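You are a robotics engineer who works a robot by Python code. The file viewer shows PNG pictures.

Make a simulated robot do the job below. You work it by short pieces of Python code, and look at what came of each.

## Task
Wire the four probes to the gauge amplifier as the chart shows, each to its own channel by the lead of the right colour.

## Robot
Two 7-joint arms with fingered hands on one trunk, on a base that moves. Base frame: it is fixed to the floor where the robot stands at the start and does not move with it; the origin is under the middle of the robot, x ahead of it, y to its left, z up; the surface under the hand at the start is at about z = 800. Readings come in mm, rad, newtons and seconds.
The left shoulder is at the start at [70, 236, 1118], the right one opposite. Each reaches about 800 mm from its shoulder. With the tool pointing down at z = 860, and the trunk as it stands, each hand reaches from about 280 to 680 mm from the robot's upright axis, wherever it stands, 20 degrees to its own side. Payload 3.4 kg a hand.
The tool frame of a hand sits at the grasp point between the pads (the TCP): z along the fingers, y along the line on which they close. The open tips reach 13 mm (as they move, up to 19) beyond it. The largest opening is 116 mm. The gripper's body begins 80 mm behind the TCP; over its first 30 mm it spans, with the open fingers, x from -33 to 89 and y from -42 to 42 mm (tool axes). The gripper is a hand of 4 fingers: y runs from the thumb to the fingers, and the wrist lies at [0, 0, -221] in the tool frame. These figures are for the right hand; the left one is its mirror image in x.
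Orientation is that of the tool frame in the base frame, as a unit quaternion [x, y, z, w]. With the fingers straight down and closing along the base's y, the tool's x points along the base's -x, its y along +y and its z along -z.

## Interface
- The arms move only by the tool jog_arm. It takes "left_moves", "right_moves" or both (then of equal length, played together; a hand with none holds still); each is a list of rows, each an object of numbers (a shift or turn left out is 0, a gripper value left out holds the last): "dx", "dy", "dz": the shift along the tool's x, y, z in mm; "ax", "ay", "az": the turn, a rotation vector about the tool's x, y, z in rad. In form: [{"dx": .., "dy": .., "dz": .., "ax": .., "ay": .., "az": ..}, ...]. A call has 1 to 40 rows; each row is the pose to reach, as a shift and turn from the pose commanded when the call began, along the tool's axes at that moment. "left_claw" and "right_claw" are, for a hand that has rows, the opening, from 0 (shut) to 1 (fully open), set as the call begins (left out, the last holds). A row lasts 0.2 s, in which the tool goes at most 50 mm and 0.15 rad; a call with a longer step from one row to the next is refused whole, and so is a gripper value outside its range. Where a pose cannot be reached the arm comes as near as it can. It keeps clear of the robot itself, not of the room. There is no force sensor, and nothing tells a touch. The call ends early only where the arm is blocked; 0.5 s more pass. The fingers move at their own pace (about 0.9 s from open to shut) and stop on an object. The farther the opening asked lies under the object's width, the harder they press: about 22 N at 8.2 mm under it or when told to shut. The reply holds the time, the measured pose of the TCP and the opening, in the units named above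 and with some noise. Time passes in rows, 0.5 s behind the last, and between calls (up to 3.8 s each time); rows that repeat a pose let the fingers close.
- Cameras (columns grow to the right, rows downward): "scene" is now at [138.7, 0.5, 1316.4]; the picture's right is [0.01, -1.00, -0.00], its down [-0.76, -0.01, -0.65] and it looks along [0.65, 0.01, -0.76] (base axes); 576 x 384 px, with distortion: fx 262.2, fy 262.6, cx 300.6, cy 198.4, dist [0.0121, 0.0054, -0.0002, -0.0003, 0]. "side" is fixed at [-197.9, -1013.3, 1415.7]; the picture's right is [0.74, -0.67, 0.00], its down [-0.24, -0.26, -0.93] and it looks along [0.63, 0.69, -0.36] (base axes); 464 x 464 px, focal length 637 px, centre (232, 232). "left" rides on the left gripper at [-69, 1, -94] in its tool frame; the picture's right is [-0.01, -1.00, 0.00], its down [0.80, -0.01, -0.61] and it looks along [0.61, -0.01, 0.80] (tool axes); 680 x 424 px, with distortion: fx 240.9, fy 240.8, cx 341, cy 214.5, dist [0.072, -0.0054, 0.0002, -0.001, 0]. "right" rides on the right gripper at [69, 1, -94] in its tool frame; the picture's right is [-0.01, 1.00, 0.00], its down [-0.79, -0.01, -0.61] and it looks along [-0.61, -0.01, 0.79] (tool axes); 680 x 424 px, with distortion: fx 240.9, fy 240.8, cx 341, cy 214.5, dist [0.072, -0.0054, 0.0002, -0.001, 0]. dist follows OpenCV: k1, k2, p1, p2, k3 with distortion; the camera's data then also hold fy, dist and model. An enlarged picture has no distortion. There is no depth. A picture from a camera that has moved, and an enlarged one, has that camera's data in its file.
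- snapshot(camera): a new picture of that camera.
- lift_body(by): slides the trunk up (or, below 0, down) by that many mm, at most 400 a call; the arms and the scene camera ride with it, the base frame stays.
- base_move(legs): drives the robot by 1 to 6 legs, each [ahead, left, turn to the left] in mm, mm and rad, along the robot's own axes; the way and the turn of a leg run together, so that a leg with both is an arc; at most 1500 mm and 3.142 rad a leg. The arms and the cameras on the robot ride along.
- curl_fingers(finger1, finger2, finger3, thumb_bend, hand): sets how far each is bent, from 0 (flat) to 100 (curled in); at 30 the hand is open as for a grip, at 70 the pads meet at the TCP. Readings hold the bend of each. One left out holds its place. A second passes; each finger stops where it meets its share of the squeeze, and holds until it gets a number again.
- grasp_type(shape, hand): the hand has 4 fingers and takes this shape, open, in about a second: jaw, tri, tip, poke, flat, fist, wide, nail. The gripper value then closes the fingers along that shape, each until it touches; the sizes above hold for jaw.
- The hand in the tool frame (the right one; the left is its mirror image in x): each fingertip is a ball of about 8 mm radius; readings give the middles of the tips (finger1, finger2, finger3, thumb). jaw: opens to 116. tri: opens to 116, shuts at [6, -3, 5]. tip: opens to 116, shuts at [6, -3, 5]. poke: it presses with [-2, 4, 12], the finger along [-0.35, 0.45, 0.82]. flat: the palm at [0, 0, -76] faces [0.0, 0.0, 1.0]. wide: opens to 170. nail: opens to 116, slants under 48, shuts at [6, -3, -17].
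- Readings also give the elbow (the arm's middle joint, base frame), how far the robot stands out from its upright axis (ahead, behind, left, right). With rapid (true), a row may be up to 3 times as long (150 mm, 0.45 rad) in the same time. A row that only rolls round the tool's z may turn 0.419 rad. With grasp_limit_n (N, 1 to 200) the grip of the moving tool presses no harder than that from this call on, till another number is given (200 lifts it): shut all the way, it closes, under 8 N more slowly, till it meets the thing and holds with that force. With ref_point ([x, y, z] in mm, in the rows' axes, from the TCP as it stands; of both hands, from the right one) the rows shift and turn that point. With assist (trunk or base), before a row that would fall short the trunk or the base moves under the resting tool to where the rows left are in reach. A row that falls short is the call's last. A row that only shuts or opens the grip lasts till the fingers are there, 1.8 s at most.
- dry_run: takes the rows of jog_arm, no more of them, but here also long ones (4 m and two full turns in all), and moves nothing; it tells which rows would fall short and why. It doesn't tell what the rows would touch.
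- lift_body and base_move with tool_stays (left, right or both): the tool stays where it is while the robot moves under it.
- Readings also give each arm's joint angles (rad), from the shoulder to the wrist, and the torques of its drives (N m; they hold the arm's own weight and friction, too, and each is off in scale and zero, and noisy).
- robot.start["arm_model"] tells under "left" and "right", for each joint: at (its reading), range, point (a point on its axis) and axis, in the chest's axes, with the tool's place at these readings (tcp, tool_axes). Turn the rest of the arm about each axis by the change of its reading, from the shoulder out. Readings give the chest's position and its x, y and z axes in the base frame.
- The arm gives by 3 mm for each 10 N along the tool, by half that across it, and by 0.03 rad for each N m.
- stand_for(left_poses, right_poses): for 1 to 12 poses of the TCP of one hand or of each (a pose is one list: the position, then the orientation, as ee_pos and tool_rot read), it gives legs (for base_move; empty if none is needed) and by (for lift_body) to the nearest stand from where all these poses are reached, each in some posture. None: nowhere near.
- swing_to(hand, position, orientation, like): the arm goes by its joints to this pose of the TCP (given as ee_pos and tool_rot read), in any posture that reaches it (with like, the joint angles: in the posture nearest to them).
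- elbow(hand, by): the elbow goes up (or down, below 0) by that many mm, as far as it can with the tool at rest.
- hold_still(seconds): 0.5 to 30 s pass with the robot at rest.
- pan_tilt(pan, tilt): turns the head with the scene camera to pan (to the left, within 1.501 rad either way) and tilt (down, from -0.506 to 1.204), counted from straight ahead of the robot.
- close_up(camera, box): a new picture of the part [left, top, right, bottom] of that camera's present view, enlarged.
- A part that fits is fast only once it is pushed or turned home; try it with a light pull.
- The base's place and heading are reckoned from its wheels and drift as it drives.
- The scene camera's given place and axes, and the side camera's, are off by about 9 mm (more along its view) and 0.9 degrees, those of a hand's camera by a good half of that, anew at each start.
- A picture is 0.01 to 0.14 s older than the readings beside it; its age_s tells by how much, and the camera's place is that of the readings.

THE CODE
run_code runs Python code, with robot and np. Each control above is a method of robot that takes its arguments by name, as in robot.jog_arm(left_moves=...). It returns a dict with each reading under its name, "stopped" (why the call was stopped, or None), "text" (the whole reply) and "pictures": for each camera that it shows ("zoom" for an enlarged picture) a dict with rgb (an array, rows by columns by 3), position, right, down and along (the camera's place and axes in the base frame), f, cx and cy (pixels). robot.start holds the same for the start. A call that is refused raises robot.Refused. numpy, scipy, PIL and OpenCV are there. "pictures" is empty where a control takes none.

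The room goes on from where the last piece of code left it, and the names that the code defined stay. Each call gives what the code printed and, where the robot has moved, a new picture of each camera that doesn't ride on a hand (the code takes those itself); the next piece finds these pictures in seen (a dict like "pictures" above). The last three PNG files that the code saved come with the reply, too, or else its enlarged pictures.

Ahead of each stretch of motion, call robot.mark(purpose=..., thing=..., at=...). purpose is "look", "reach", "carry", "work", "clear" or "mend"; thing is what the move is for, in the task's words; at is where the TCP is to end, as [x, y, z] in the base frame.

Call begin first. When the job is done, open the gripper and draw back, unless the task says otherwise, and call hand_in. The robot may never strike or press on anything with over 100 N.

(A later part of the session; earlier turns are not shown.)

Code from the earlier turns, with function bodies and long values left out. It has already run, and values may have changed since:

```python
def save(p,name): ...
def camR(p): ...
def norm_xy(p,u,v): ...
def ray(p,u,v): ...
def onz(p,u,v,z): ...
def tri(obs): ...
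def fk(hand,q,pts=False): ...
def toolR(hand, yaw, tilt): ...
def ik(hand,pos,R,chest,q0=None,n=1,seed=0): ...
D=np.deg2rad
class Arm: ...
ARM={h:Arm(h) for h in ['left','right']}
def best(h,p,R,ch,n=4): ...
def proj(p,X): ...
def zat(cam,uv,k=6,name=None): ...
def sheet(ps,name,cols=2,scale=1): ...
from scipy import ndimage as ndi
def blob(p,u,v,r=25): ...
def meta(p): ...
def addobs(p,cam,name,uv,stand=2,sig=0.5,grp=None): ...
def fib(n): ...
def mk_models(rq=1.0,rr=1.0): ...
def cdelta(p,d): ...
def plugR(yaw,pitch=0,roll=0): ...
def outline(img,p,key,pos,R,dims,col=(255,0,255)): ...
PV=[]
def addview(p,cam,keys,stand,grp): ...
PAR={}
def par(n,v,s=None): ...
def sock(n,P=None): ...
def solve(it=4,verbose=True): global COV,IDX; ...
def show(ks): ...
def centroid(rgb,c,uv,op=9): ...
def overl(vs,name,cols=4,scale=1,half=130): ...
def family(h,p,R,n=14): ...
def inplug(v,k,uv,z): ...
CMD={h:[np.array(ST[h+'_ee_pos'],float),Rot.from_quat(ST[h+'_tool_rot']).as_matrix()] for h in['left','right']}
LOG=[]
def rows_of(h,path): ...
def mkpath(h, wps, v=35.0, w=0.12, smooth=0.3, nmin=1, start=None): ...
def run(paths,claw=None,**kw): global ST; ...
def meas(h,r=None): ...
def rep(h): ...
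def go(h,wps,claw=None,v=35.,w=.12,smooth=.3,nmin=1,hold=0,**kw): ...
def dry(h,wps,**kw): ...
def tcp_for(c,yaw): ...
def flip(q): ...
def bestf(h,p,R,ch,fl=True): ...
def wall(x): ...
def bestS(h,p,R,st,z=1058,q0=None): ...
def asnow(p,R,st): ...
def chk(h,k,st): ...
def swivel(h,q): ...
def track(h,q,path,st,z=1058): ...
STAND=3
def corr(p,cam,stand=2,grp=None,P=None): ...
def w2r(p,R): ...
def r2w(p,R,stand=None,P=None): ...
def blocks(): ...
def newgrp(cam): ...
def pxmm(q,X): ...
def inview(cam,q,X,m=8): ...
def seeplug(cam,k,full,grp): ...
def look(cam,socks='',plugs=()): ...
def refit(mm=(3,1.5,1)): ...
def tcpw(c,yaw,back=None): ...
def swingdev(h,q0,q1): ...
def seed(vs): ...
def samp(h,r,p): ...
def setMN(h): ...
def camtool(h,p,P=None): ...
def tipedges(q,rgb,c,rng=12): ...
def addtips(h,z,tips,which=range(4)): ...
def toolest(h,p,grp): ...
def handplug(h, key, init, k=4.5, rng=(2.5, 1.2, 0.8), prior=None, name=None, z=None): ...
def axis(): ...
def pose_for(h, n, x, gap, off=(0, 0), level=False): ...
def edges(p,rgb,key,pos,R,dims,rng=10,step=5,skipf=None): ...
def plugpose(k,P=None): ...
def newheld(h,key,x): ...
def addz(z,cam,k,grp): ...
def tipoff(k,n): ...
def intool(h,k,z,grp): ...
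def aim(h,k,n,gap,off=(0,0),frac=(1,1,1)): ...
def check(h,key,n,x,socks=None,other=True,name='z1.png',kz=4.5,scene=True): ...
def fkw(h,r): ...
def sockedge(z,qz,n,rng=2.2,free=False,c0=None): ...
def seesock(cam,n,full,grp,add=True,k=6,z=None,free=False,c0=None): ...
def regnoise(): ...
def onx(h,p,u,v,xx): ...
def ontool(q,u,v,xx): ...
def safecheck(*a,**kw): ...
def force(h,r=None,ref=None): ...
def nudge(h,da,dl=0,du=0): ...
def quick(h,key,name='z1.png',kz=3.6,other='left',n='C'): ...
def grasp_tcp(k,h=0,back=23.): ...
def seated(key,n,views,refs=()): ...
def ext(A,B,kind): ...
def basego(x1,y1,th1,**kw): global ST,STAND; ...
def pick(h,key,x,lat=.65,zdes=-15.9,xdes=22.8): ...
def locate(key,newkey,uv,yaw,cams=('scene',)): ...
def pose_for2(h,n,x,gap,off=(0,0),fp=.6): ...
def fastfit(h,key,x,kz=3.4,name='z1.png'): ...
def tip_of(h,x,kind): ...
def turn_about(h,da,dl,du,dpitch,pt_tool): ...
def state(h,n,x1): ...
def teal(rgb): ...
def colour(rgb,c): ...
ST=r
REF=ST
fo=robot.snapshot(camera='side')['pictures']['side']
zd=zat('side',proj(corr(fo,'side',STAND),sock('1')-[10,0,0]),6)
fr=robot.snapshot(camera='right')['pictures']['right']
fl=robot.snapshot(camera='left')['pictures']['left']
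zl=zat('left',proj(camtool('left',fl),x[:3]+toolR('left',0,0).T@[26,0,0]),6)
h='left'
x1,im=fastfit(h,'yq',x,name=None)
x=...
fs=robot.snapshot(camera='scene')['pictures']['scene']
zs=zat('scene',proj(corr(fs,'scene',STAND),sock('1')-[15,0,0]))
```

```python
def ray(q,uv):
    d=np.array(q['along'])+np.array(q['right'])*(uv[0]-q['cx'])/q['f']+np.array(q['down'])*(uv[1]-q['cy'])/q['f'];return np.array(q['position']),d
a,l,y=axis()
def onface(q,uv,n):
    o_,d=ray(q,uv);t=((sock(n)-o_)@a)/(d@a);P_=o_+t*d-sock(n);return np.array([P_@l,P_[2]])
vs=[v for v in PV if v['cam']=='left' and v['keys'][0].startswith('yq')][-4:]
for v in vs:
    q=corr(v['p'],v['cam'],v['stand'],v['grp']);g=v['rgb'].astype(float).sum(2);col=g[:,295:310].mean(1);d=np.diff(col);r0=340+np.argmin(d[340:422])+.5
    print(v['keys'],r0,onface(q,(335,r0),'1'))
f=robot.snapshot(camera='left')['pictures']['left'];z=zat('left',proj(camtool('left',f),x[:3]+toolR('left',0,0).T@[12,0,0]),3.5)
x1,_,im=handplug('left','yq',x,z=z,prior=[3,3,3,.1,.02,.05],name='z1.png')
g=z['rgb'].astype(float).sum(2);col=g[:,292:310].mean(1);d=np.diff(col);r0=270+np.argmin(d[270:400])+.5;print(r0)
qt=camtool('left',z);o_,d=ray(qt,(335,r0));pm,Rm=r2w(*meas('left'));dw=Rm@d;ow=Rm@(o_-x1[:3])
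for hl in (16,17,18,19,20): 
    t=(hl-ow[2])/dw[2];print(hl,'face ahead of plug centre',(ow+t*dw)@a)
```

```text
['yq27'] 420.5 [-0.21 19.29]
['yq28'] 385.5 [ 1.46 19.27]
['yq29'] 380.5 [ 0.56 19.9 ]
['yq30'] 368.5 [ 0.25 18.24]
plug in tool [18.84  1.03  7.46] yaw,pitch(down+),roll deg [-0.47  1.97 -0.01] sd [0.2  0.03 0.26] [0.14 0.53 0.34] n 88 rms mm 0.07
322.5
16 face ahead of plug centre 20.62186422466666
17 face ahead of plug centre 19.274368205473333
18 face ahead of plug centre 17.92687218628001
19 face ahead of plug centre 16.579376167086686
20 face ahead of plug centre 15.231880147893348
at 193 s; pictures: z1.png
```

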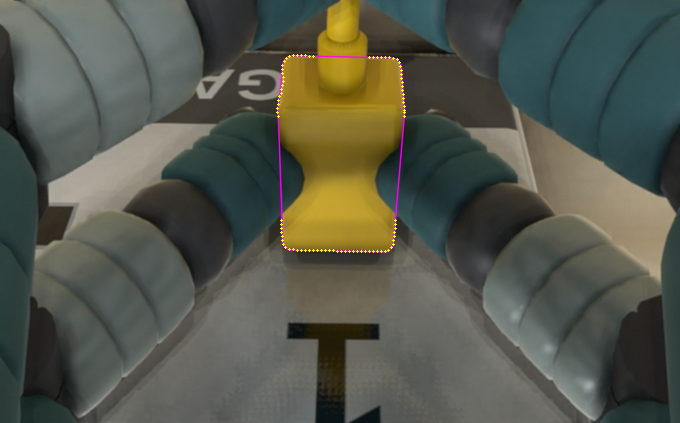

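```python
def facegap(h,key,n,x,hl=19.2,c0=292,c1=310,name=None):
    f=robot.snapshot(camera=h)['pictures'][h];z=zat(h,proj(camtool(h,f),x[:3]+toolR(h,0,0).T@[12,0,0]),3.5)
    x1,_,im=handplug(h,key,x,z=z,prior=[3,3,3,.1,.02,.05])
    g=z['rgb'].astype(float).sum(2);col=g[:,c0:c1].mean(1);d=np.diff(col);r0=285+np.argmin(d[285:400])+.5
    qt=camtool(h,z);o_,d=ray(qt,(335,r0));pm,Rm=r2w(*meas(h));dw=Rm@d;ow=Rm@(o_-x1[:3]);t=(hl-ow[2])/dw[2]
    fr=proj(qt,x1[:3]+toolR(h,0,0).T@plugR(*x1[3:])@[14.5,0,6.5])[1]
    print('label row',r0,'plug front row %.1f'%fr,'diff %.1f'%(r0-fr),'face ahead of centre %.2f'%((ow+t*dw)@axis()[0]));return x1,im
h='left';x=x1
x,im0=facegap(h,'yq','1',x)
go(h,[nudge(h,3.2)],v=1.6,smooth=.2);F=force(h,ST,REF)
x,imP=facegap(h,'yq','1',x);state(h,'1',x)
sheet([im0,imP],'z1.png')
```

```text
plug in tool [18.9   1.03  7.54] yaw,pitch(down+),roll deg [-0.47  1.77 -0.02] sd [0.19 0.03 0.25] [0.14 0.51 0.34] n 88 rms mm 0.08
label row 322.5 plug front row 250.6 diff 71.9 face ahead of centre 16.35
left t 194.3 pos [676.4 -97.6 862.9] err [-0.36  0.63  0.33] rot err mrad [1.96 2.36 0.21] w 3.8 
  tips [[-18.8, 8.1, 4.0], [19.0, 15.2, 5.4], [19.5, -12.0, 5.3], [-18.0, -6.8, 3.4]] bend [70.0, 66.0, 67.0, 72.0] 
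  q [1.74, 0.349, -1.688, 1.564, -1.45, 1.501, 2.838] tq [13.19, 0.2, 4.79, -2.28, -1.14, -0.31, -0.11] chest z 1054.9
force on the plug (in,left,up) N [ 5.67 -0.2  -0.43]
plug in tool [14.99  1.05  8.2 ] yaw,pitch(down+),roll deg [-0.64  1.27 -0.03] sd [0.16 0.04 0.22] [0.16 0.5  0.33] n 87 rms mm 0.09
label row 303.5 plug front row 230.8 diff 72.7 face ahead of centre 16.71
plug yaw,pitch [-0.59 -1.02] tip [12.54 -0.63  0.13]
at 194 s; pictures: scene, side, z1.png
```

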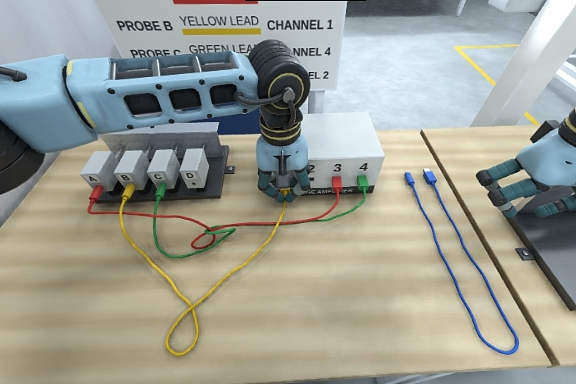

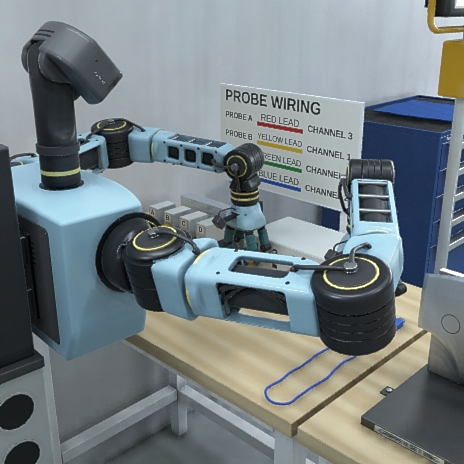

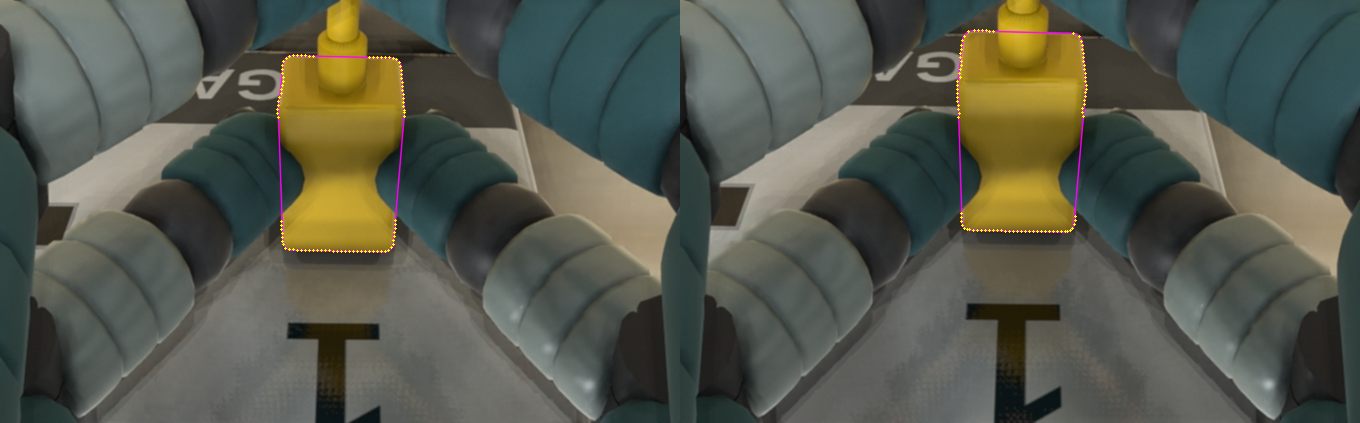

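```python
fs=robot.snapshot(camera='scene')['pictures']['scene'];zs=zat('scene',proj(corr(fs,'scene',STAND),(sock('2')+sock('3'))/2+[0,5,0]),6);qs=corr(zs,'scene',STAND)
G=zs['rgb'].astype(float).sum(2)
def prof(q,G,n,lo,zs_):
    P_=np.array([sock(n)+l*lo+[0,0,zz] for zz in zs_]);uv=proj(q,P_);return ndi.map_coordinates(G,uv[:,::-1].T,order=1)
zz=np.arange(-45,45,.1)
pr=np.mean([prof(qs,G,'2',lo,zz) for lo in (-3,-2,-1,0,1,2,3)],0);d=np.gradient(ndi.gaussian_filter1d(pr,3))
from scipy.signal import find_peaks
pk,_=find_peaks(abs(d),height=4);print([(round(zz[i],2),round(d[i],1)) for i in pk])
f=robot.snapshot(camera='left')['pictures']['left'];z=zat('left',proj(camtool('left',f),x[:3]+toolR('left',0,0).T@[10,0,0]),6)
sheet([zs['rgb'],z['rgb']],'z1.png')
print([(v['keys'],v['cam']) for v in PV if v['keys'][0][:2] in('rq','gq') and len(v['keys'][0])>2])
```

```text
[(np.float64(-44.6), np.float64(12.9)), (np.float64(-43.2), np.float64(-8.3)), (np.float64(-41.4), np.float64(12.5)), (np.float64(-39.7), np.float64(-21.1)), (np.float64(-37.7), np.float64(9.0)), (np.float64(-37.1), np.float64(8.9)), (np.float64(-35.1), np.float64(-15.6)), (np.float64(-27.0), np.float64(14.5)), (np.float64(-4.5), np.float64(-18.7)), (np.float64(4.6), np.float64(29.3)), (np.float64(16.4), np.float64(-4.2)), (np.float64(19.5), np.float64(-28.8)), (np.float64(22.9), np.float64(27.2)), (np.float64(25.0), np.float64(-4.7)), (np.float64(26.6), np.float64(-5.4)), (np.float64(27.6), np.float64(-5.7)), (np.float64(29.2), np.float64(5.6)), (np.float64(30.7), np.float64(5.2)), (np.float64(36.5), np.float64(-18.2)), (np.float64(39.7), np.float64(32.5))]
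[(['gq12'], 'right'), (['gq12'], 'scene'), (['gq12'], 'side'), (['gq13'], 'right'), (['gq13'], 'scene'), (['gq14'], 'right'), (['gq14'], 'scene'), (['gq15'], 'right'), (['gq15'], 'scene'), (['gq16'], 'scene'), (['gq16'], 'right'), (['gq16'], 'side'), (['rqA'], 'scene'), (['rq17'], 'left'), (['rq17'], 'scene'), (['rq17'], 'side'), (['rq18'], 'left'), (['rq18'], 'scene'), (['rq19'], 'left'), (['rq19'], 'scene'), (['rq20'], 'left'), (['rq20'], 'scene')]
at 194 s; pictures: z1.png
```

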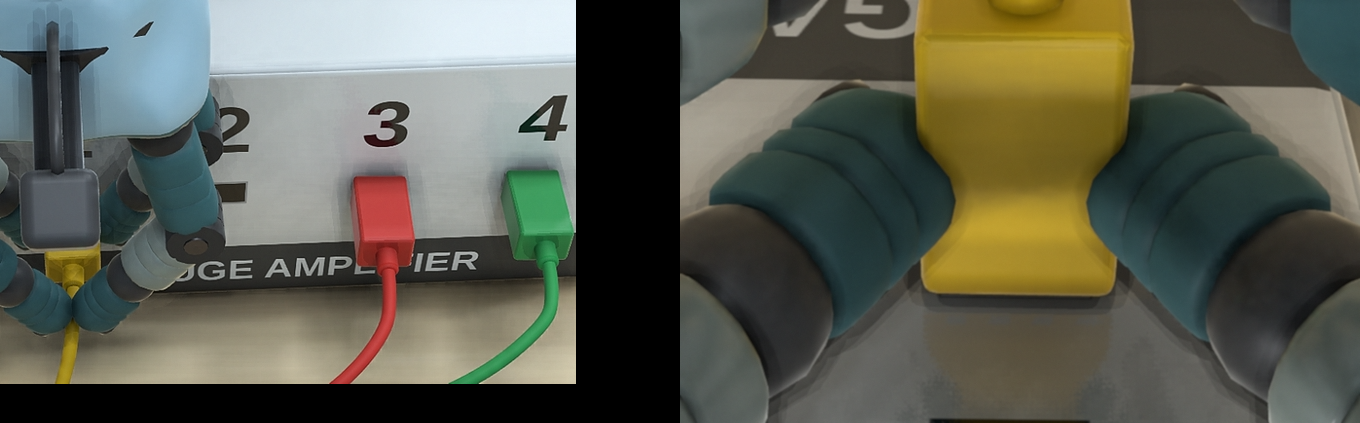

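```python
z=zat('left',proj(camtool('left',f),x[:3]+toolR('left',0,0).T@[12,0,0]),3.5)
x1,_,im=handplug('left','yq',x,z=z,prior=[3,3,3,.1,.1,.05])
G=z['rgb'].astype(float).sum(2);qt=camtool('left',z);pm,Rm=r2w(*meas('left'))
def edge_row(G,c0,c1,r0,r1,sg):
    d=sg*np.gradient(G[:,c0:c1].mean(1));i=r0+np.argmax(d[r0:r1]);w=np.arange(i-2,i+3);return (w*d[w]).sum()/d[w].sum()
rl=edge_row(G,292,310,285,330,-1);rb1=edge_row(G,175,200,95,125,1);rb2=edge_row(G,470,490,95,125,1);print(rl,rb1,rb2)
out=[]
for uv,hh in (((301,rl),19.5),((187,rb1),-27.),((480,rb2),-27.)):
    o_,d=ray(qt,uv);dw=Rm@d;ow=Rm@(o_-x1[:3]);t=(hh-ow[2])/dw[2];out.append(((ow+t*dw)@a,dw@a/dw[2]));print(out[-1])
d1,s1=out[0];d2=(out[1][0]+out[2][0])/2;s2=out[1][1];dz=(d2-d1)/(s1-s2);print('socket above plug centre',dz,'face ahead',d1+s1*dz)
print(PAR['dims'])
for kk,n in (('rq','3'),('gq','4'),('yq','1')):
    k_=seated(kk,n,['scene'],[('scene','D')]);print(kk,(sock(n)-plugpose(k_)[0])@a)
```

```text
plug in tool [14.87  1.04  8.08] yaw,pitch(down+),roll deg [-0.55  1.17 -0.07] sd [0.15 0.04 0.21] [0.16 0.48 0.31] n 95 rms mm 0.07
323.863202545069 125.4050156739812 111.2469135802469
(np.float64(16.337808296793725), np.float64(-1.289741567158801))
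(np.float64(16.60451261956281), np.float64(-0.8139877367957761))
(np.float64(12.04213480943679), np.float64(-0.7776336251103723))
socket above plug centre 4.234300290881038 face ahead 10.876655203811847
[29.89 17.82 13.78 29.84 13.83  1.43  1.11]
  scene D off (left,up) [-0.03  0.1 ] size [-0.01 -0.03] inl 0.95 OK
chi 0.12098283395267459 5534
chi 0.12057017665344308 5535
chi 0.1193377766286804 5533
tip gap,left,up [-12.39  -0.9   -0.06] +- [0.6  0.35 0.66] yaw,pitch(down+),roll [-3.41 -0.28 -0.76] +- [0.51 0.99 0.97]
rq 15.361870379595862
  scene D off (left,up) [-0.04  0.09] size [-0.01 -0.03] inl 0.95 OK
chi 0.12030066370914766 5577
chi 0.12022625468179017 5576
chi 0.1202618335671378 5576
tip gap,left,up [-12.53  -0.34  -0.11] +- [0.6  0.42 0.64] yaw,pitch(down+),roll [-1.9  -0.24  0.68] +- [0.62 0.93 1.16]
gq 15.258552732825036
  scene D off (left,up) [-0.04  0.08] size [-0.01 -0.03] inl 0.95 OK
chi 0.12026158557243236 5585
chi 0.12014221498288966 5585
chi 0.12013367130110496 5586
tip gap,left,up [-11.21  -0.05   0.  ] +- [2.43 0.82 1.01] yaw,pitch(down+),roll [-0.79 -0.02 -0.45] +- [1.32 1.72 1.37]
yq 16.584267564593684
at 194 s; pictures: z2.png
```

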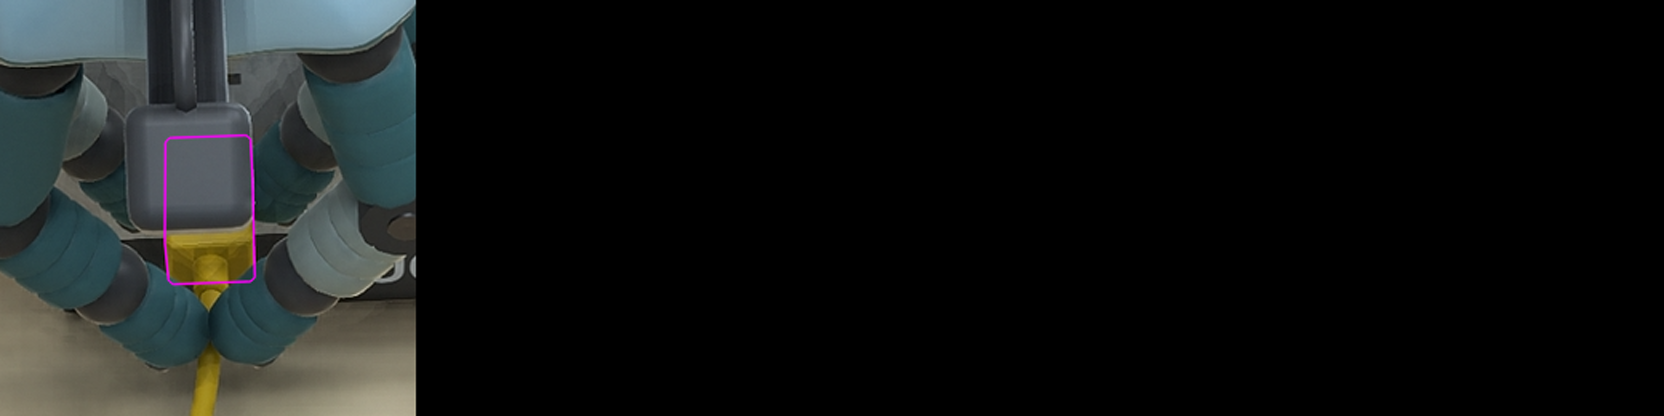

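```python
h='left';x=x1
p0,R0_=CMD[h];tg=nudge(h,-(19-(x[0]-15)+9.5),-.6,-1.8)
robot.mark(purpose='mend',thing='flat plug of the yellow lead: fingertips behind its shoulders',at=[float(a_) for a_ in tg[0]])
path=[nudge(h,-1.)]*2+mkpath(h,[tg],v=9,smooth=.6,start=nudge(h,-1.))
r=run({h:path},{h:.22})
x,im0=facegap(h,'yq','1',np.r_[43.5,.4,6.,x[3:]])
save({'rgb':im0},'z1.png')
```

```text
left t 196.2 pos [649. -98. 860.] err [ 0.79  2.46 -0.77] rot err mrad [ 2.04 -1.64  2.21] w 26.1 
  tips [[-19.1, 21.8, 5.4], [18.8, 21.0, 4.2], [19.4, -20.7, 4.9], [-18.5, -21.0, 4.1]] bend [61.0, 61.0, 61.0, 61.0] 
  q [1.749, 0.382, -1.686, 1.689, -1.457, 1.492, 2.932] tq [12.4, -0.87, 4.97, -0.41, 0.12, 0.18, -0.09] chest z 1056.1
plug in tool [41.21  0.99  7.07] yaw,pitch(down+),roll deg [-0.45  0.75  0.22] sd [0.19 0.03 0.19] [0.13 0.33 0.31] n 124 rms mm 0.07
label row 309.5 plug front row 238.0 diff 71.5 face ahead of centre 16.79
at 196 s; pictures: scene, side, z1.png
```

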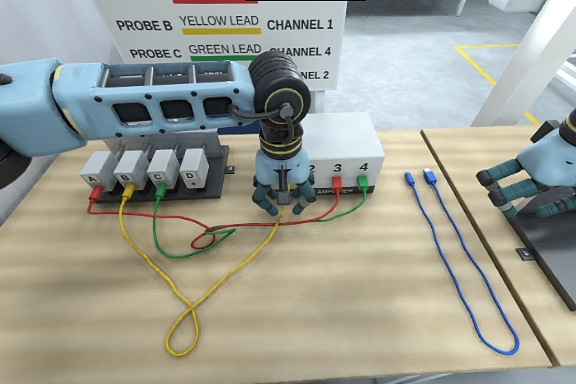

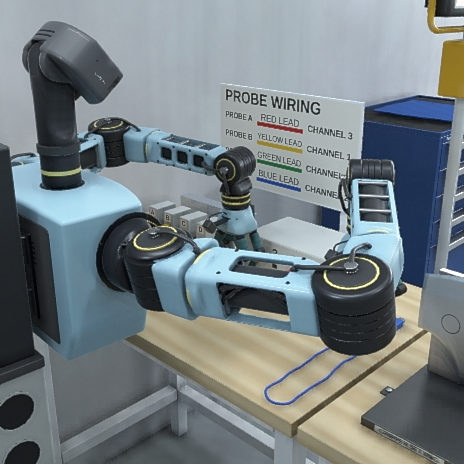

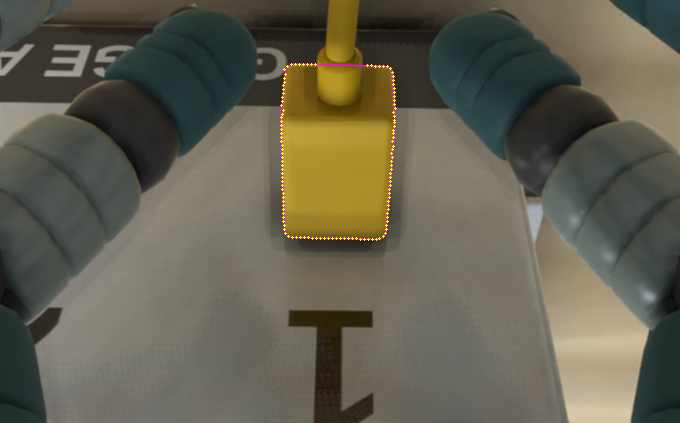

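```python
h='left';REF1=ST
robot.mark(purpose='work',thing='flat plug of the yellow lead, pressed home in channel 1',at=[float(a_) for a_ in nudge(h,8,-.7,-1.6)[0]])
s0=nudge(h,0,-.7,-1.6)
path=[s0]*4+mkpath(h,[nudge(h,6.5,-.7,-1.6)],v=1.7,smooth=.2,start=s0)
r=run({h:path},{h:.03});x_=x.copy();x=np.r_[19,0,5,0,0,0.];F=force(h,ST,REF1);x=x_
x,im1=facegap(h,'yq','1',np.r_[39,.4,5.5,x[3:]])
sheet([im0,im1],'z1.png')
```

```text
left t 198.5 pos [651.3 -99.8 859.7] err [-3.44  0.99  0.53] rot err mrad [ 2.    2.36 -1.79] w 5.1 
  tips [[-19.1, 4.5, 2.7], [19.2, 8.8, 4.1], [19.0, -9.0, 4.3], [-18.7, -7.6, 2.7]] bend [72.0, 70.0, 69.0, 69.0] 
  q [1.74, 0.372, -1.689, 1.662, -1.457, 1.492, 2.911] tq [14.17, 2.63, 4.81, -4.97, -2.63, -0.51, -0.11] chest z 1054.4
force on the plug (in,left,up) N [12.97 -0.11 -1.65]
plug in tool [39.71 -0.05  4.7 ] yaw,pitch(down+),roll deg [ 0.62  0.95 -0.32] sd [0.35 0.04 0.22] [0.17 0.97 0.49] n 77 rms mm 0.04
label row 326.5 plug front row 257.5 diff 69.0 face ahead of centre 15.45
at 199 s; pictures: scene, side, z1.png
```

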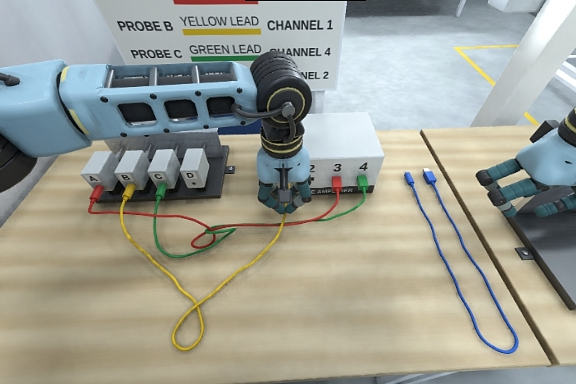

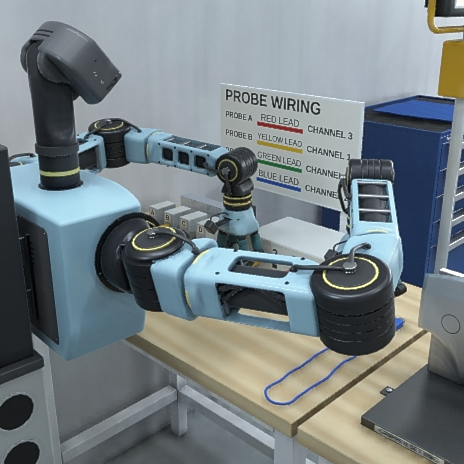

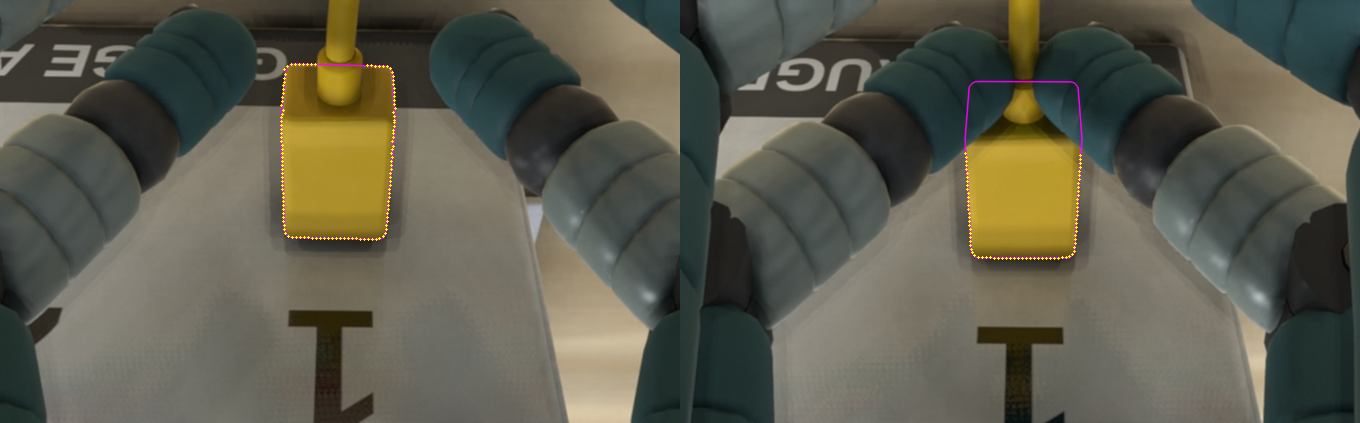

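```python
def force2(h,ref,pt):
    global x
    x_=x;x=np.r_[pt,0,0,0.];F=force(h,ST,ref);x=x_;return F
go(h,[nudge(h,2.2)],v=1.2,smooth=.2);F=force2(h,REF1,[19,0,5])
x,im2=facegap(h,'yq','1',x)
sheet([im1,im2],'z1.png')
```

```text
left t 199.8 pos [ 653.5 -100.2  859.4] err [-3.43  0.46  0.23] rot err mrad [3.9  4.42 0.25] w 4.6 
  tips [[-19.1, 4.5, 2.7], [19.2, 8.8, 4.1], [19.7, -10.2, 5.1], [-18.7, -7.6, 2.7]] bend [72.0, 70.0, 69.0, 68.0] 
  q [1.74, 0.367, -1.689, 1.651, -1.456, 1.494, 2.908] tq [14.39, 1.32, 5.21, -4.86, -2.64, -0.81, -0.09] chest z 1054.4
force on the plug (in,left,up) N [13.21 -1.39 -1.35]
plug in tool [38.15 -0.44  5.24] yaw,pitch(down+),roll deg [ 0.67  0.8  -0.5 ] sd [0.35 0.05 0.24] [0.19 1.   0.5 ] n 76 rms mm 0.05
label row 314.5 plug front row 245.9 diff 68.6 face ahead of centre 15.43
at 200 s; pictures: scene, side, z1.png
```

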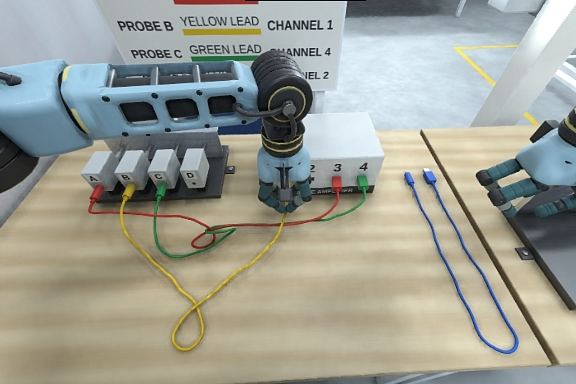

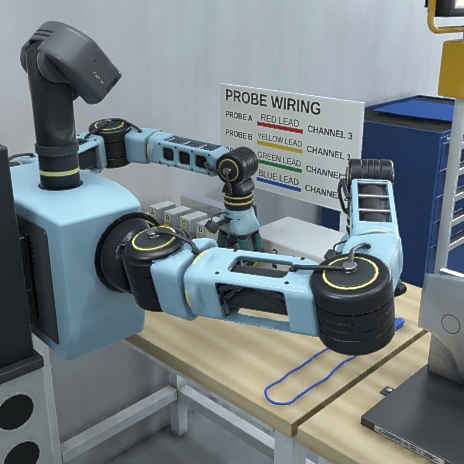

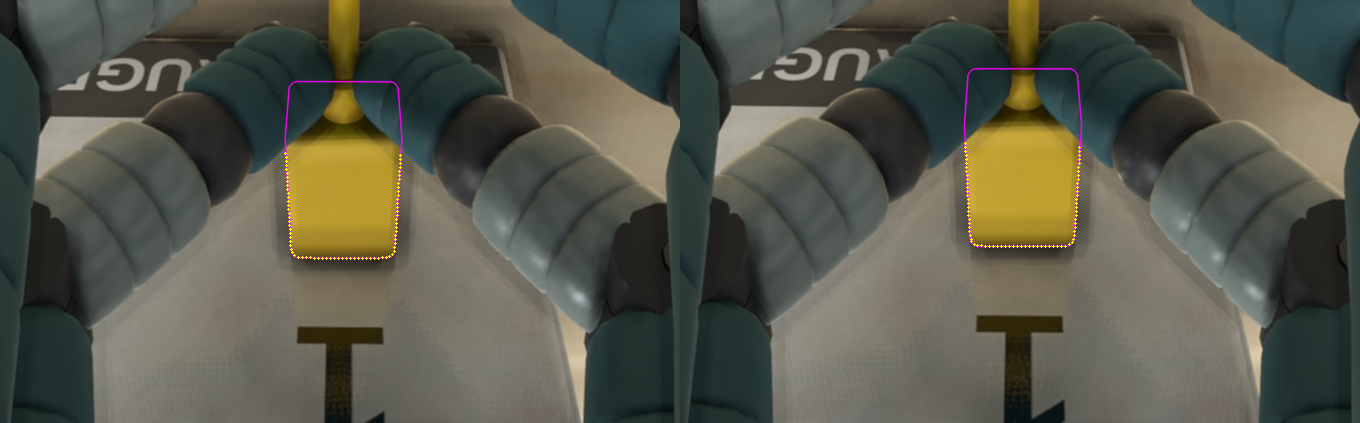

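```python
go(h,[nudge(h,-7.5)],v=3,smooth=.3);F=force2(h,REF1,[19,0,5])
x,im3=facegap(h,'yq','1',np.r_[41,x[1:]])
sheet([im2,im3],'z1.png')
```

```text
left t 201.0 pos [651.2 -99.7 858.1] err [ 1.75  1.39 -1.07] rot err mrad [ 0.04 -1.7   2.17] w 4.6 
  tips [[-18.9, 7.1, 4.0], [19.4, 9.9, 5.1], [19.7, -10.2, 5.1], [-19.1, -9.7, 4.2]] bend [71.0, 69.0, 69.0, 68.0] 
  q [1.744, 0.375, -1.688, 1.679, -1.461, 1.491, 2.929] tq [11.67, -0.9, 4.47, -0.07, 0.46, 0.09, -0.14] chest z 1055.3
force on the plug (in,left,up) N [-1.12 -0.65 -1.63]
plug in tool [41.12 -0.05  5.56] yaw,pitch(down+),roll deg [ 0.3   2.64 -0.44] sd [0.38 0.04 0.22] [0.15 1.11 0.48] n 82 rms mm 0.07
label row 318.5 plug front row 250.0 diff 68.5 face ahead of centre 15.21
at 201 s; pictures: scene, side, z1.png
```

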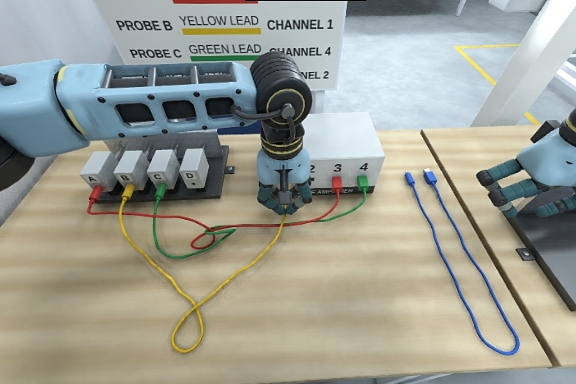

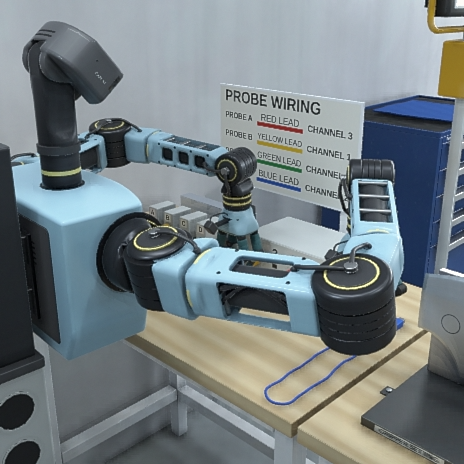

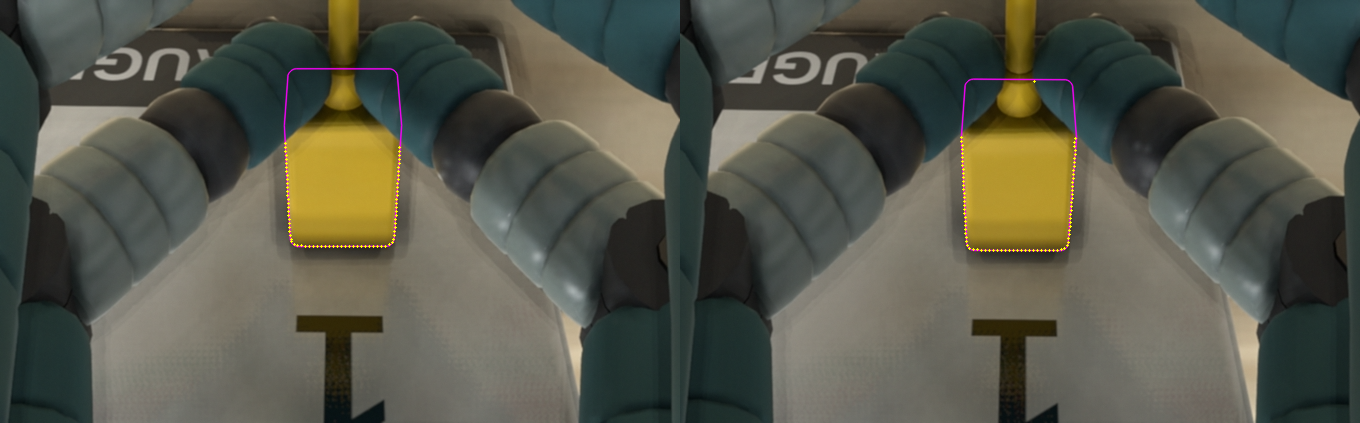

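```python
go(h,[nudge(h,-2.8)],v=2,smooth=.3);F=force2(h,REF1,[19,0,5])
x,im3=facegap(h,'yq','1',np.r_[42,x[1:]])
sheet([im2,im3],'z1.png')
```

```text
left t 202.1 pos [648.2 -99.6 859.6] err [1.55 1.65 0.43] rot err mrad [ 0.04 -1.7   2.17] w 3.2 
  tips [[-18.9, 7.1, 4.0], [18.8, 9.0, 4.0], [19.7, -10.2, 5.1], [-19.1, -9.7, 4.2]] bend [71.0, 69.0, 69.0, 68.0] 
  q [1.745, 0.377, -1.688, 1.691, -1.461, 1.491, 2.939] tq [11.73, -0.71, 4.63, 0.76, 0.6, 0.06, -0.06] chest z 1055.3
force on the plug (in,left,up) N [-1.84 -0.86 -1.24]
plug in tool [43.98 -0.42  5.2 ] yaw,pitch(down+),roll deg [ 0.24  1.07 -0.73] sd [0.42 0.04 0.22] [0.16 1.41 0.49] n 87 rms mm 0.10
label row 329.5 plug front row 260.0 diff 69.5 face ahead of centre 15.81
at 202 s; pictures: scene, side, z1.png
```

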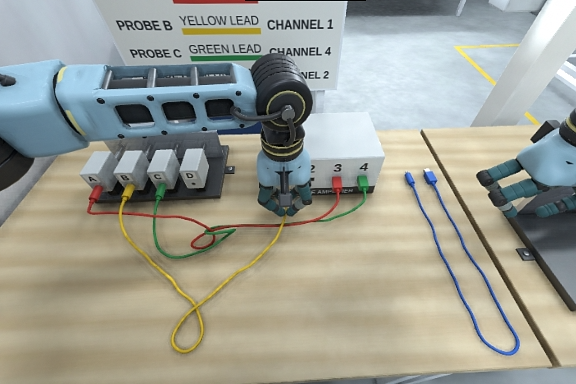

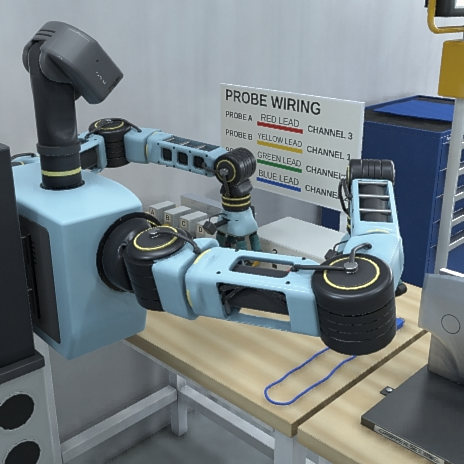

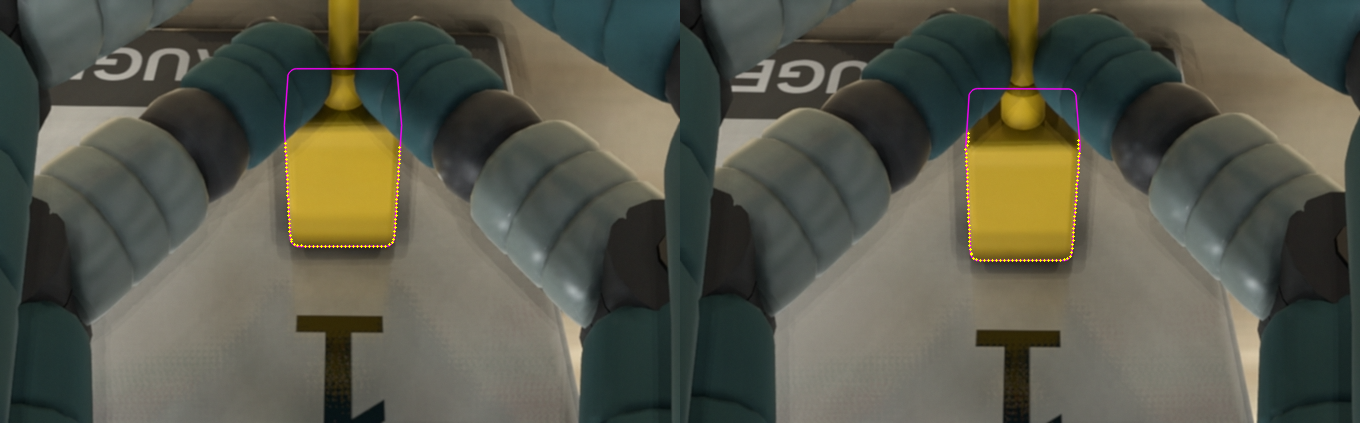

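```python
h='left'
p1,R1=nudge(h,1.)
Rup=toolR(h,D(-6),0)
robot.mark(purpose='clear',thing='flat plug of the yellow lead, seated in channel 1',at=[float(a_) for a_ in p1+[6,40,80]])
path=[(p1,R1)]*2+mkpath(h,[(p1+[2,1,26],R1),(p1+[6,40,80],Rup)],v=18,smooth=.5,start=(p1,R1))
dry(h,path)
r=run({h:path},{h:.26})
f=robot.snapshot(camera=h)['pictures'][h];save(f,'z1.png')
for kk,n in (('rq','3'),('gq','4'),('yq','1')):
    k_=seated(kk,n,['scene'],[('scene','2')]);print(kk,(sock(n)-plugpose(k_)[0])@a)
```

```text
every row is in reach
left fingertips at the last pose, as now bent (base frame): [[634.0, -65.0, 935.0], [672.0, -71.0, 935.0], [674.0, -52.0, 934.0], [636.0, -49.0, 935.0]]
left t 204.4 pos [654.8 -60.9 939.9] err [1.15 0.29 0.73] rot err mrad [-5.99  0.31  0.71] w 30.0 
  tips [[-18.9, 23.4, 4.7], [19.3, 23.0, 5.3], [19.8, -23.1, 4.8], [-19.1, -23.2, 5.5]] bend [60.0, 59.0, 59.0, 60.0] 
  q [1.843, 0.476, -1.574, 1.649, -1.319, 1.665, 2.658] tq [13.06, -0.16, 4.82, -0.91, 0.09, 0.2, -0.11] chest z 1055.3
  scene 2 off (left,up) [-0.11  0.1 ] size [ 0.01 -0.01] inl 0.86 OK
chi 0.1230093378712509 5633
chi 0.12242061670971706 5635
chi 0.12237410675811757 5635
tip gap,left,up [-12.35  -0.82  -0.14] +- [0.56 0.32 0.66] yaw,pitch(down+),roll [-3.37 -0.12 -0.66] +- [0.49 0.98 0.93]
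rq 15.396831097495362
  scene 2 off (left,up) [-0.1   0.11] size [ 0.01 -0.03] inl 0.89 OK
chi 0.12316150121406025 5678
chi 0.12228922498789499 5678
chi 0.1224047019798128 5678
tip gap,left,up [-12.53  -0.2   -0.17] +- [0.55 0.39 0.62] yaw,pitch(down+),roll [-1.74 -0.15  0.42] +- [0.6  0.91 1.14]
gq 15.252092503382276
  scene 2 off (left,up) [-0.1   0.09] size [ 0.01 -0.01] inl 0.89 OK
chi 0.12178696424217463 5732
chi 0.12177511290769213 5732
chi 0.12177245546359054 5732
tip gap,left,up [-12.07   0.32   0.8 ] +- [0.55 0.32 0.69] yaw,pitch(down+),roll [ 0.53 -1.42  0.07] +- [0.44 1.06 0.98]
yq 15.72272811987764
at 204 s; pictures: scene, side, z1.png, z2.png
```

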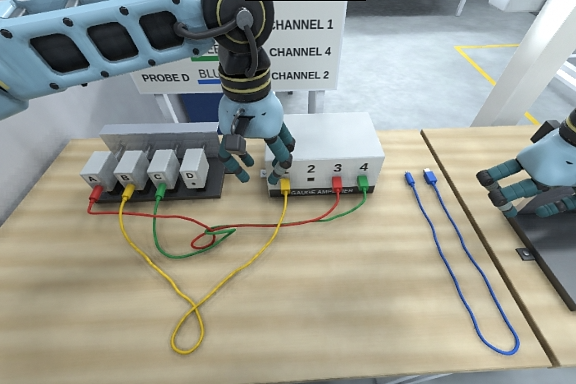

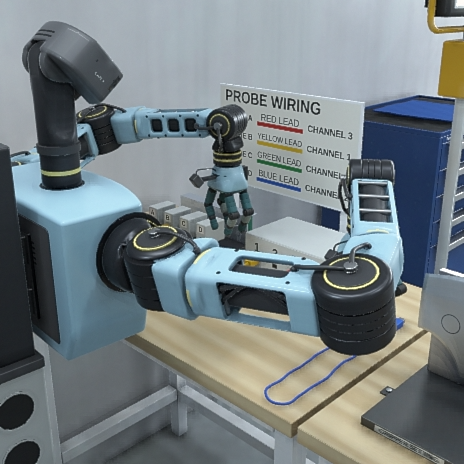

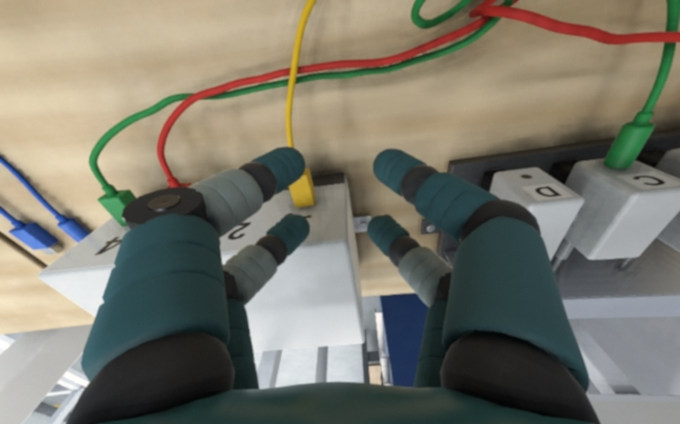

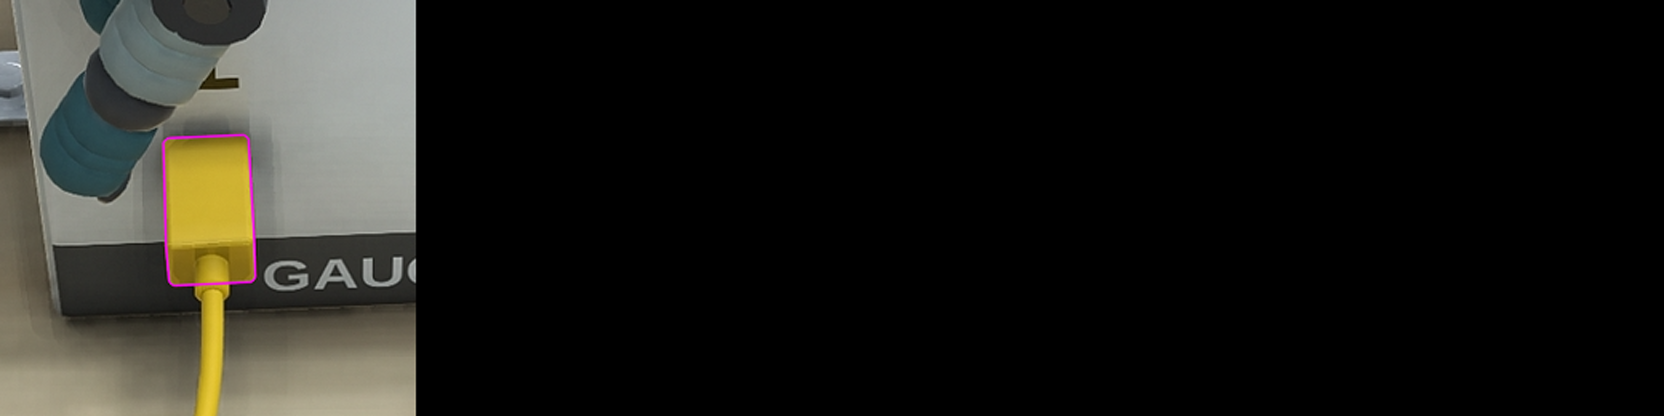

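```python
def flush(ns,cam='scene',N=3):
    out={}
    for n,c in ns:
        res=[]
        for it in range(N):
            fs=robot.snapshot(camera=cam)['pictures'][cam];zs=zat(cam,proj(corr(fs,cam,STAND),sock(n)),6);qs=corr(zs,cam,STAND)
            zz=np.arange(-60,30,.05);I=zs['rgb'].astype(float)
            def pr(los,ch): return np.mean([prof(qs,ch,n,lo,zz) for lo in los],0)
            sat=(I.max(2)-I.min(2))
            def edge(p,z0,z1,sg):
                d=sg*np.gradient(ndi.gaussian_filter1d(p,4));m=(zz>z0)&(zz<z1);i=np.nonzero(m)[0][np.argmax(d[m])];w=np.arange(i-12,i+13);ww=np.clip(d[w]-.3*d[i],0,None);return (zz[w]*ww).sum()/ww.sum()
            top=edge(pr(np.arange(-4,4.1,1),sat),2,10,-1)
            band=(edge(pr(np.arange(19,24,1),I.sum(2)),-30,-24,1)+edge(pr(np.arange(-24,-19,1),I.sum(2)),-30,-24,1))/2
            res.append([top,band,top-band])
        print(n,np.mean(res,0),np.std(res,0))
flush([('1','y'),('3','r'),('4','g')])
for r_ in LOG:
    if abs(r_['robot x, y, heading'][2]-.186)<.01: print(r_['left_ee_pos'],r_['left_tool_rot'],r_['left_elbow'],r_['left_joint angles'],r_['robot x, y, heading'],r_['stands out']);break
print([m for m in dir(ARM['left']) if m[0]!='_'])
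def tri(obs):
    A_=np.zeros((3,3));b_=np.zeros(3)
    for q,uv in obs:
        o_,d=ray(q,uv);d=d/np.linalg.norm(d);M=np.eye(3)-np.outer(d,d);A_+=M;b_+=M@o_
    return np.linalg.solve(A_,b_)
print(tri([(corr(seen['scene'],'scene',STAND),(337,90)),(corr(seen['side'],'side',STAND),(358,238))]))
```

```text
1 [  5.6  -27.22  32.82] [0. 0. 0.]
3 [  5.34 -27.27  32.61] [0. 0. 0.]
4 [  5.51 -27.23  32.74] [0.02 0.   0.01]
[702.5, 299.4, 1040.6] [-0.58, 0.815, -0.001, 0.001] [415.8, 371.9, 1174.0] [2.072, 0.522, -1.766, 1.049, -1.225, 1.833, 0.01] [193.3, -23.3, 0.183] [629.0, 263.0, 417.0, 437.0]
['K', 'K2', 'R0', 'a', 'at', 'fk', 'ik', 'p', 'rg', 'tcp']
[ 926.6  -211.92  904.39]
at 204 s; pictures: 796_zoom.png, 798_zoom.png, 800_zoom.png
```

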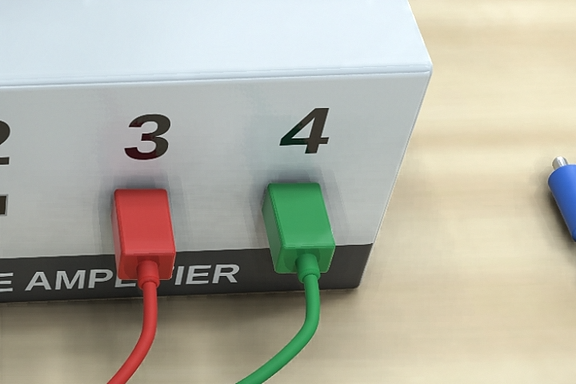

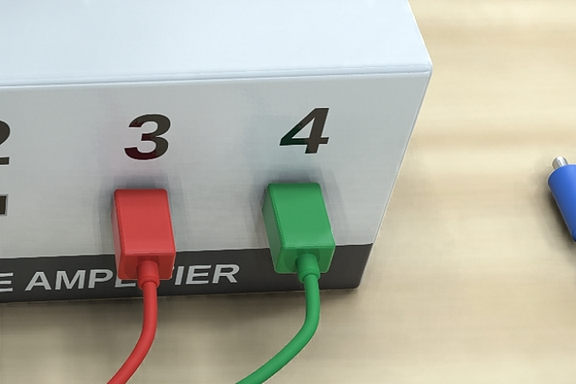

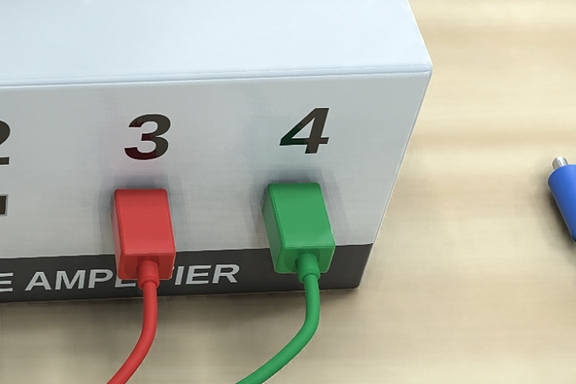

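```python
def ikw(h,base,p,R,q0,cz=1056.):
    C=plugR(base[2]);c=np.array([base[0],base[1],cz]);q=np.array(q0,float)
    for it in range(3):
        q[2]=q0[2];e,q=ARM[h].ik(C.T@(np.array(p,float)-c),C.T@R,q)
    T,RT,P,A=ARM[h].fk(q);return e,q,C@P[3]+c
qD=[1.646,-0.037,-1.649,1.222,-1.473,1.524,2.9];qB=[1.6,1.0,-1.7,1.4,-1.53,1.45,1.9];qL=[2.072,0.522,-1.766,1.049,-1.225,1.833,1.5]
for base in [(196.6,-126,0),(196.6,-126,.2),(197,-23,.186),(197,-50,.186),(197,-70,.186),(197,-50,.1),(197,-23,.1),(197,-23,0),(197,-70,.28),(197,-90,.28)]:
    o_=[]
    for p in [(628,82,842),(660,84,841),(610,60,880)]:
        e,q,el=ikw('right',base,p,toolR('right',.057,0),qD);o_.append((round(e,1),round(q[6],2),round(q[3],2)))
    e,q,el=ikw('right',base,(734,-380,791),toolR('right',.08,0),qB);o_.append((round(e,1),round(q[6],2),round(q[3],2)))
    pl=np.r_[base[:2],0]+plugR(base[2])@[550,190,1000];e,q,el=ikw('left',base,pl,toolR('left',base[2],0),qL)
    print(base,np.array(o_).tolist(),'left elbow',el.round(),round(wall(el[0])-el[1]-62))
```

```text
(196.6, -126, 0) [[53.2, 2.85, 0.8], [66.8, 2.77, 0.7], [15.1, 2.84, 0.91], [0.0, 2.13, 1.44]] left elbow [ 493.  222. 1161.] 182
(196.6, -126, 0.2) [[0.0, 2.92, 1.02], [0.0, 2.78, 0.81], [0.0, 2.98, 1.22], [0.0, 2.2, 1.68]] left elbow [ 418.  273. 1161.] 125
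(197, -23, 0.186) [[0.0, 2.98, 1.53], [0.0, 2.91, 1.39], [0.0, 2.98, 1.67], [0.0, 1.92, 1.56]] left elbow [ 424.  373. 1161.] 26
(197, -50, 0.186) [[0.0, 2.98, 1.42], [0.0, 2.89, 1.26], [0.0, 2.98, 1.57], [0.0, 1.99, 1.6]] left elbow [ 424.  346. 1161.] 53
(197, -70, 0.186) [[0.0, 2.98, 1.32], [0.0, 2.87, 1.16], [0.0, 2.98, 1.48], [0.0, 2.05, 1.63]] left elbow [ 424.  326. 1161.] 73
(197, -50, 0.1) [[0.0, 2.93, 1.29], [0.0, 2.81, 1.12], [0.0, 2.98, 1.46], [0.0, 1.98, 1.51]] left elbow [ 457.  325. 1161.] 76
(197, -23, 0.1) [[0.0, 2.95, 1.41], [0.0, 2.84, 1.26], [0.0, 2.98, 1.56], [0.0, 1.91, 1.47]] left elbow [ 457.  352. 1161.] 49
(197, -23, 0) [[0.0, 2.86, 1.27], [0.0, 2.74, 1.09], [0.0, 2.93, 1.44], [0.0, 1.88, 1.35]] left elbow [ 493.  325. 1161.] 79
(197, -70, 0.28) [[0.0, 2.98, 1.46], [0.0, 2.96, 1.32], [0.0, 2.98, 1.6], [0.0, 2.05, 1.71]] left elbow [ 386.  346. 1161.] 51
(197, -90, 0.28) [[0.0, 2.98, 1.36], [0.0, 2.94, 1.21], [0.0, 2.98, 1.52], [0.0, 2.11, 1.74]] left elbow [ 386.  326. 1161.] 71
at 204 s; pictures: none, as the robot has not moved
```

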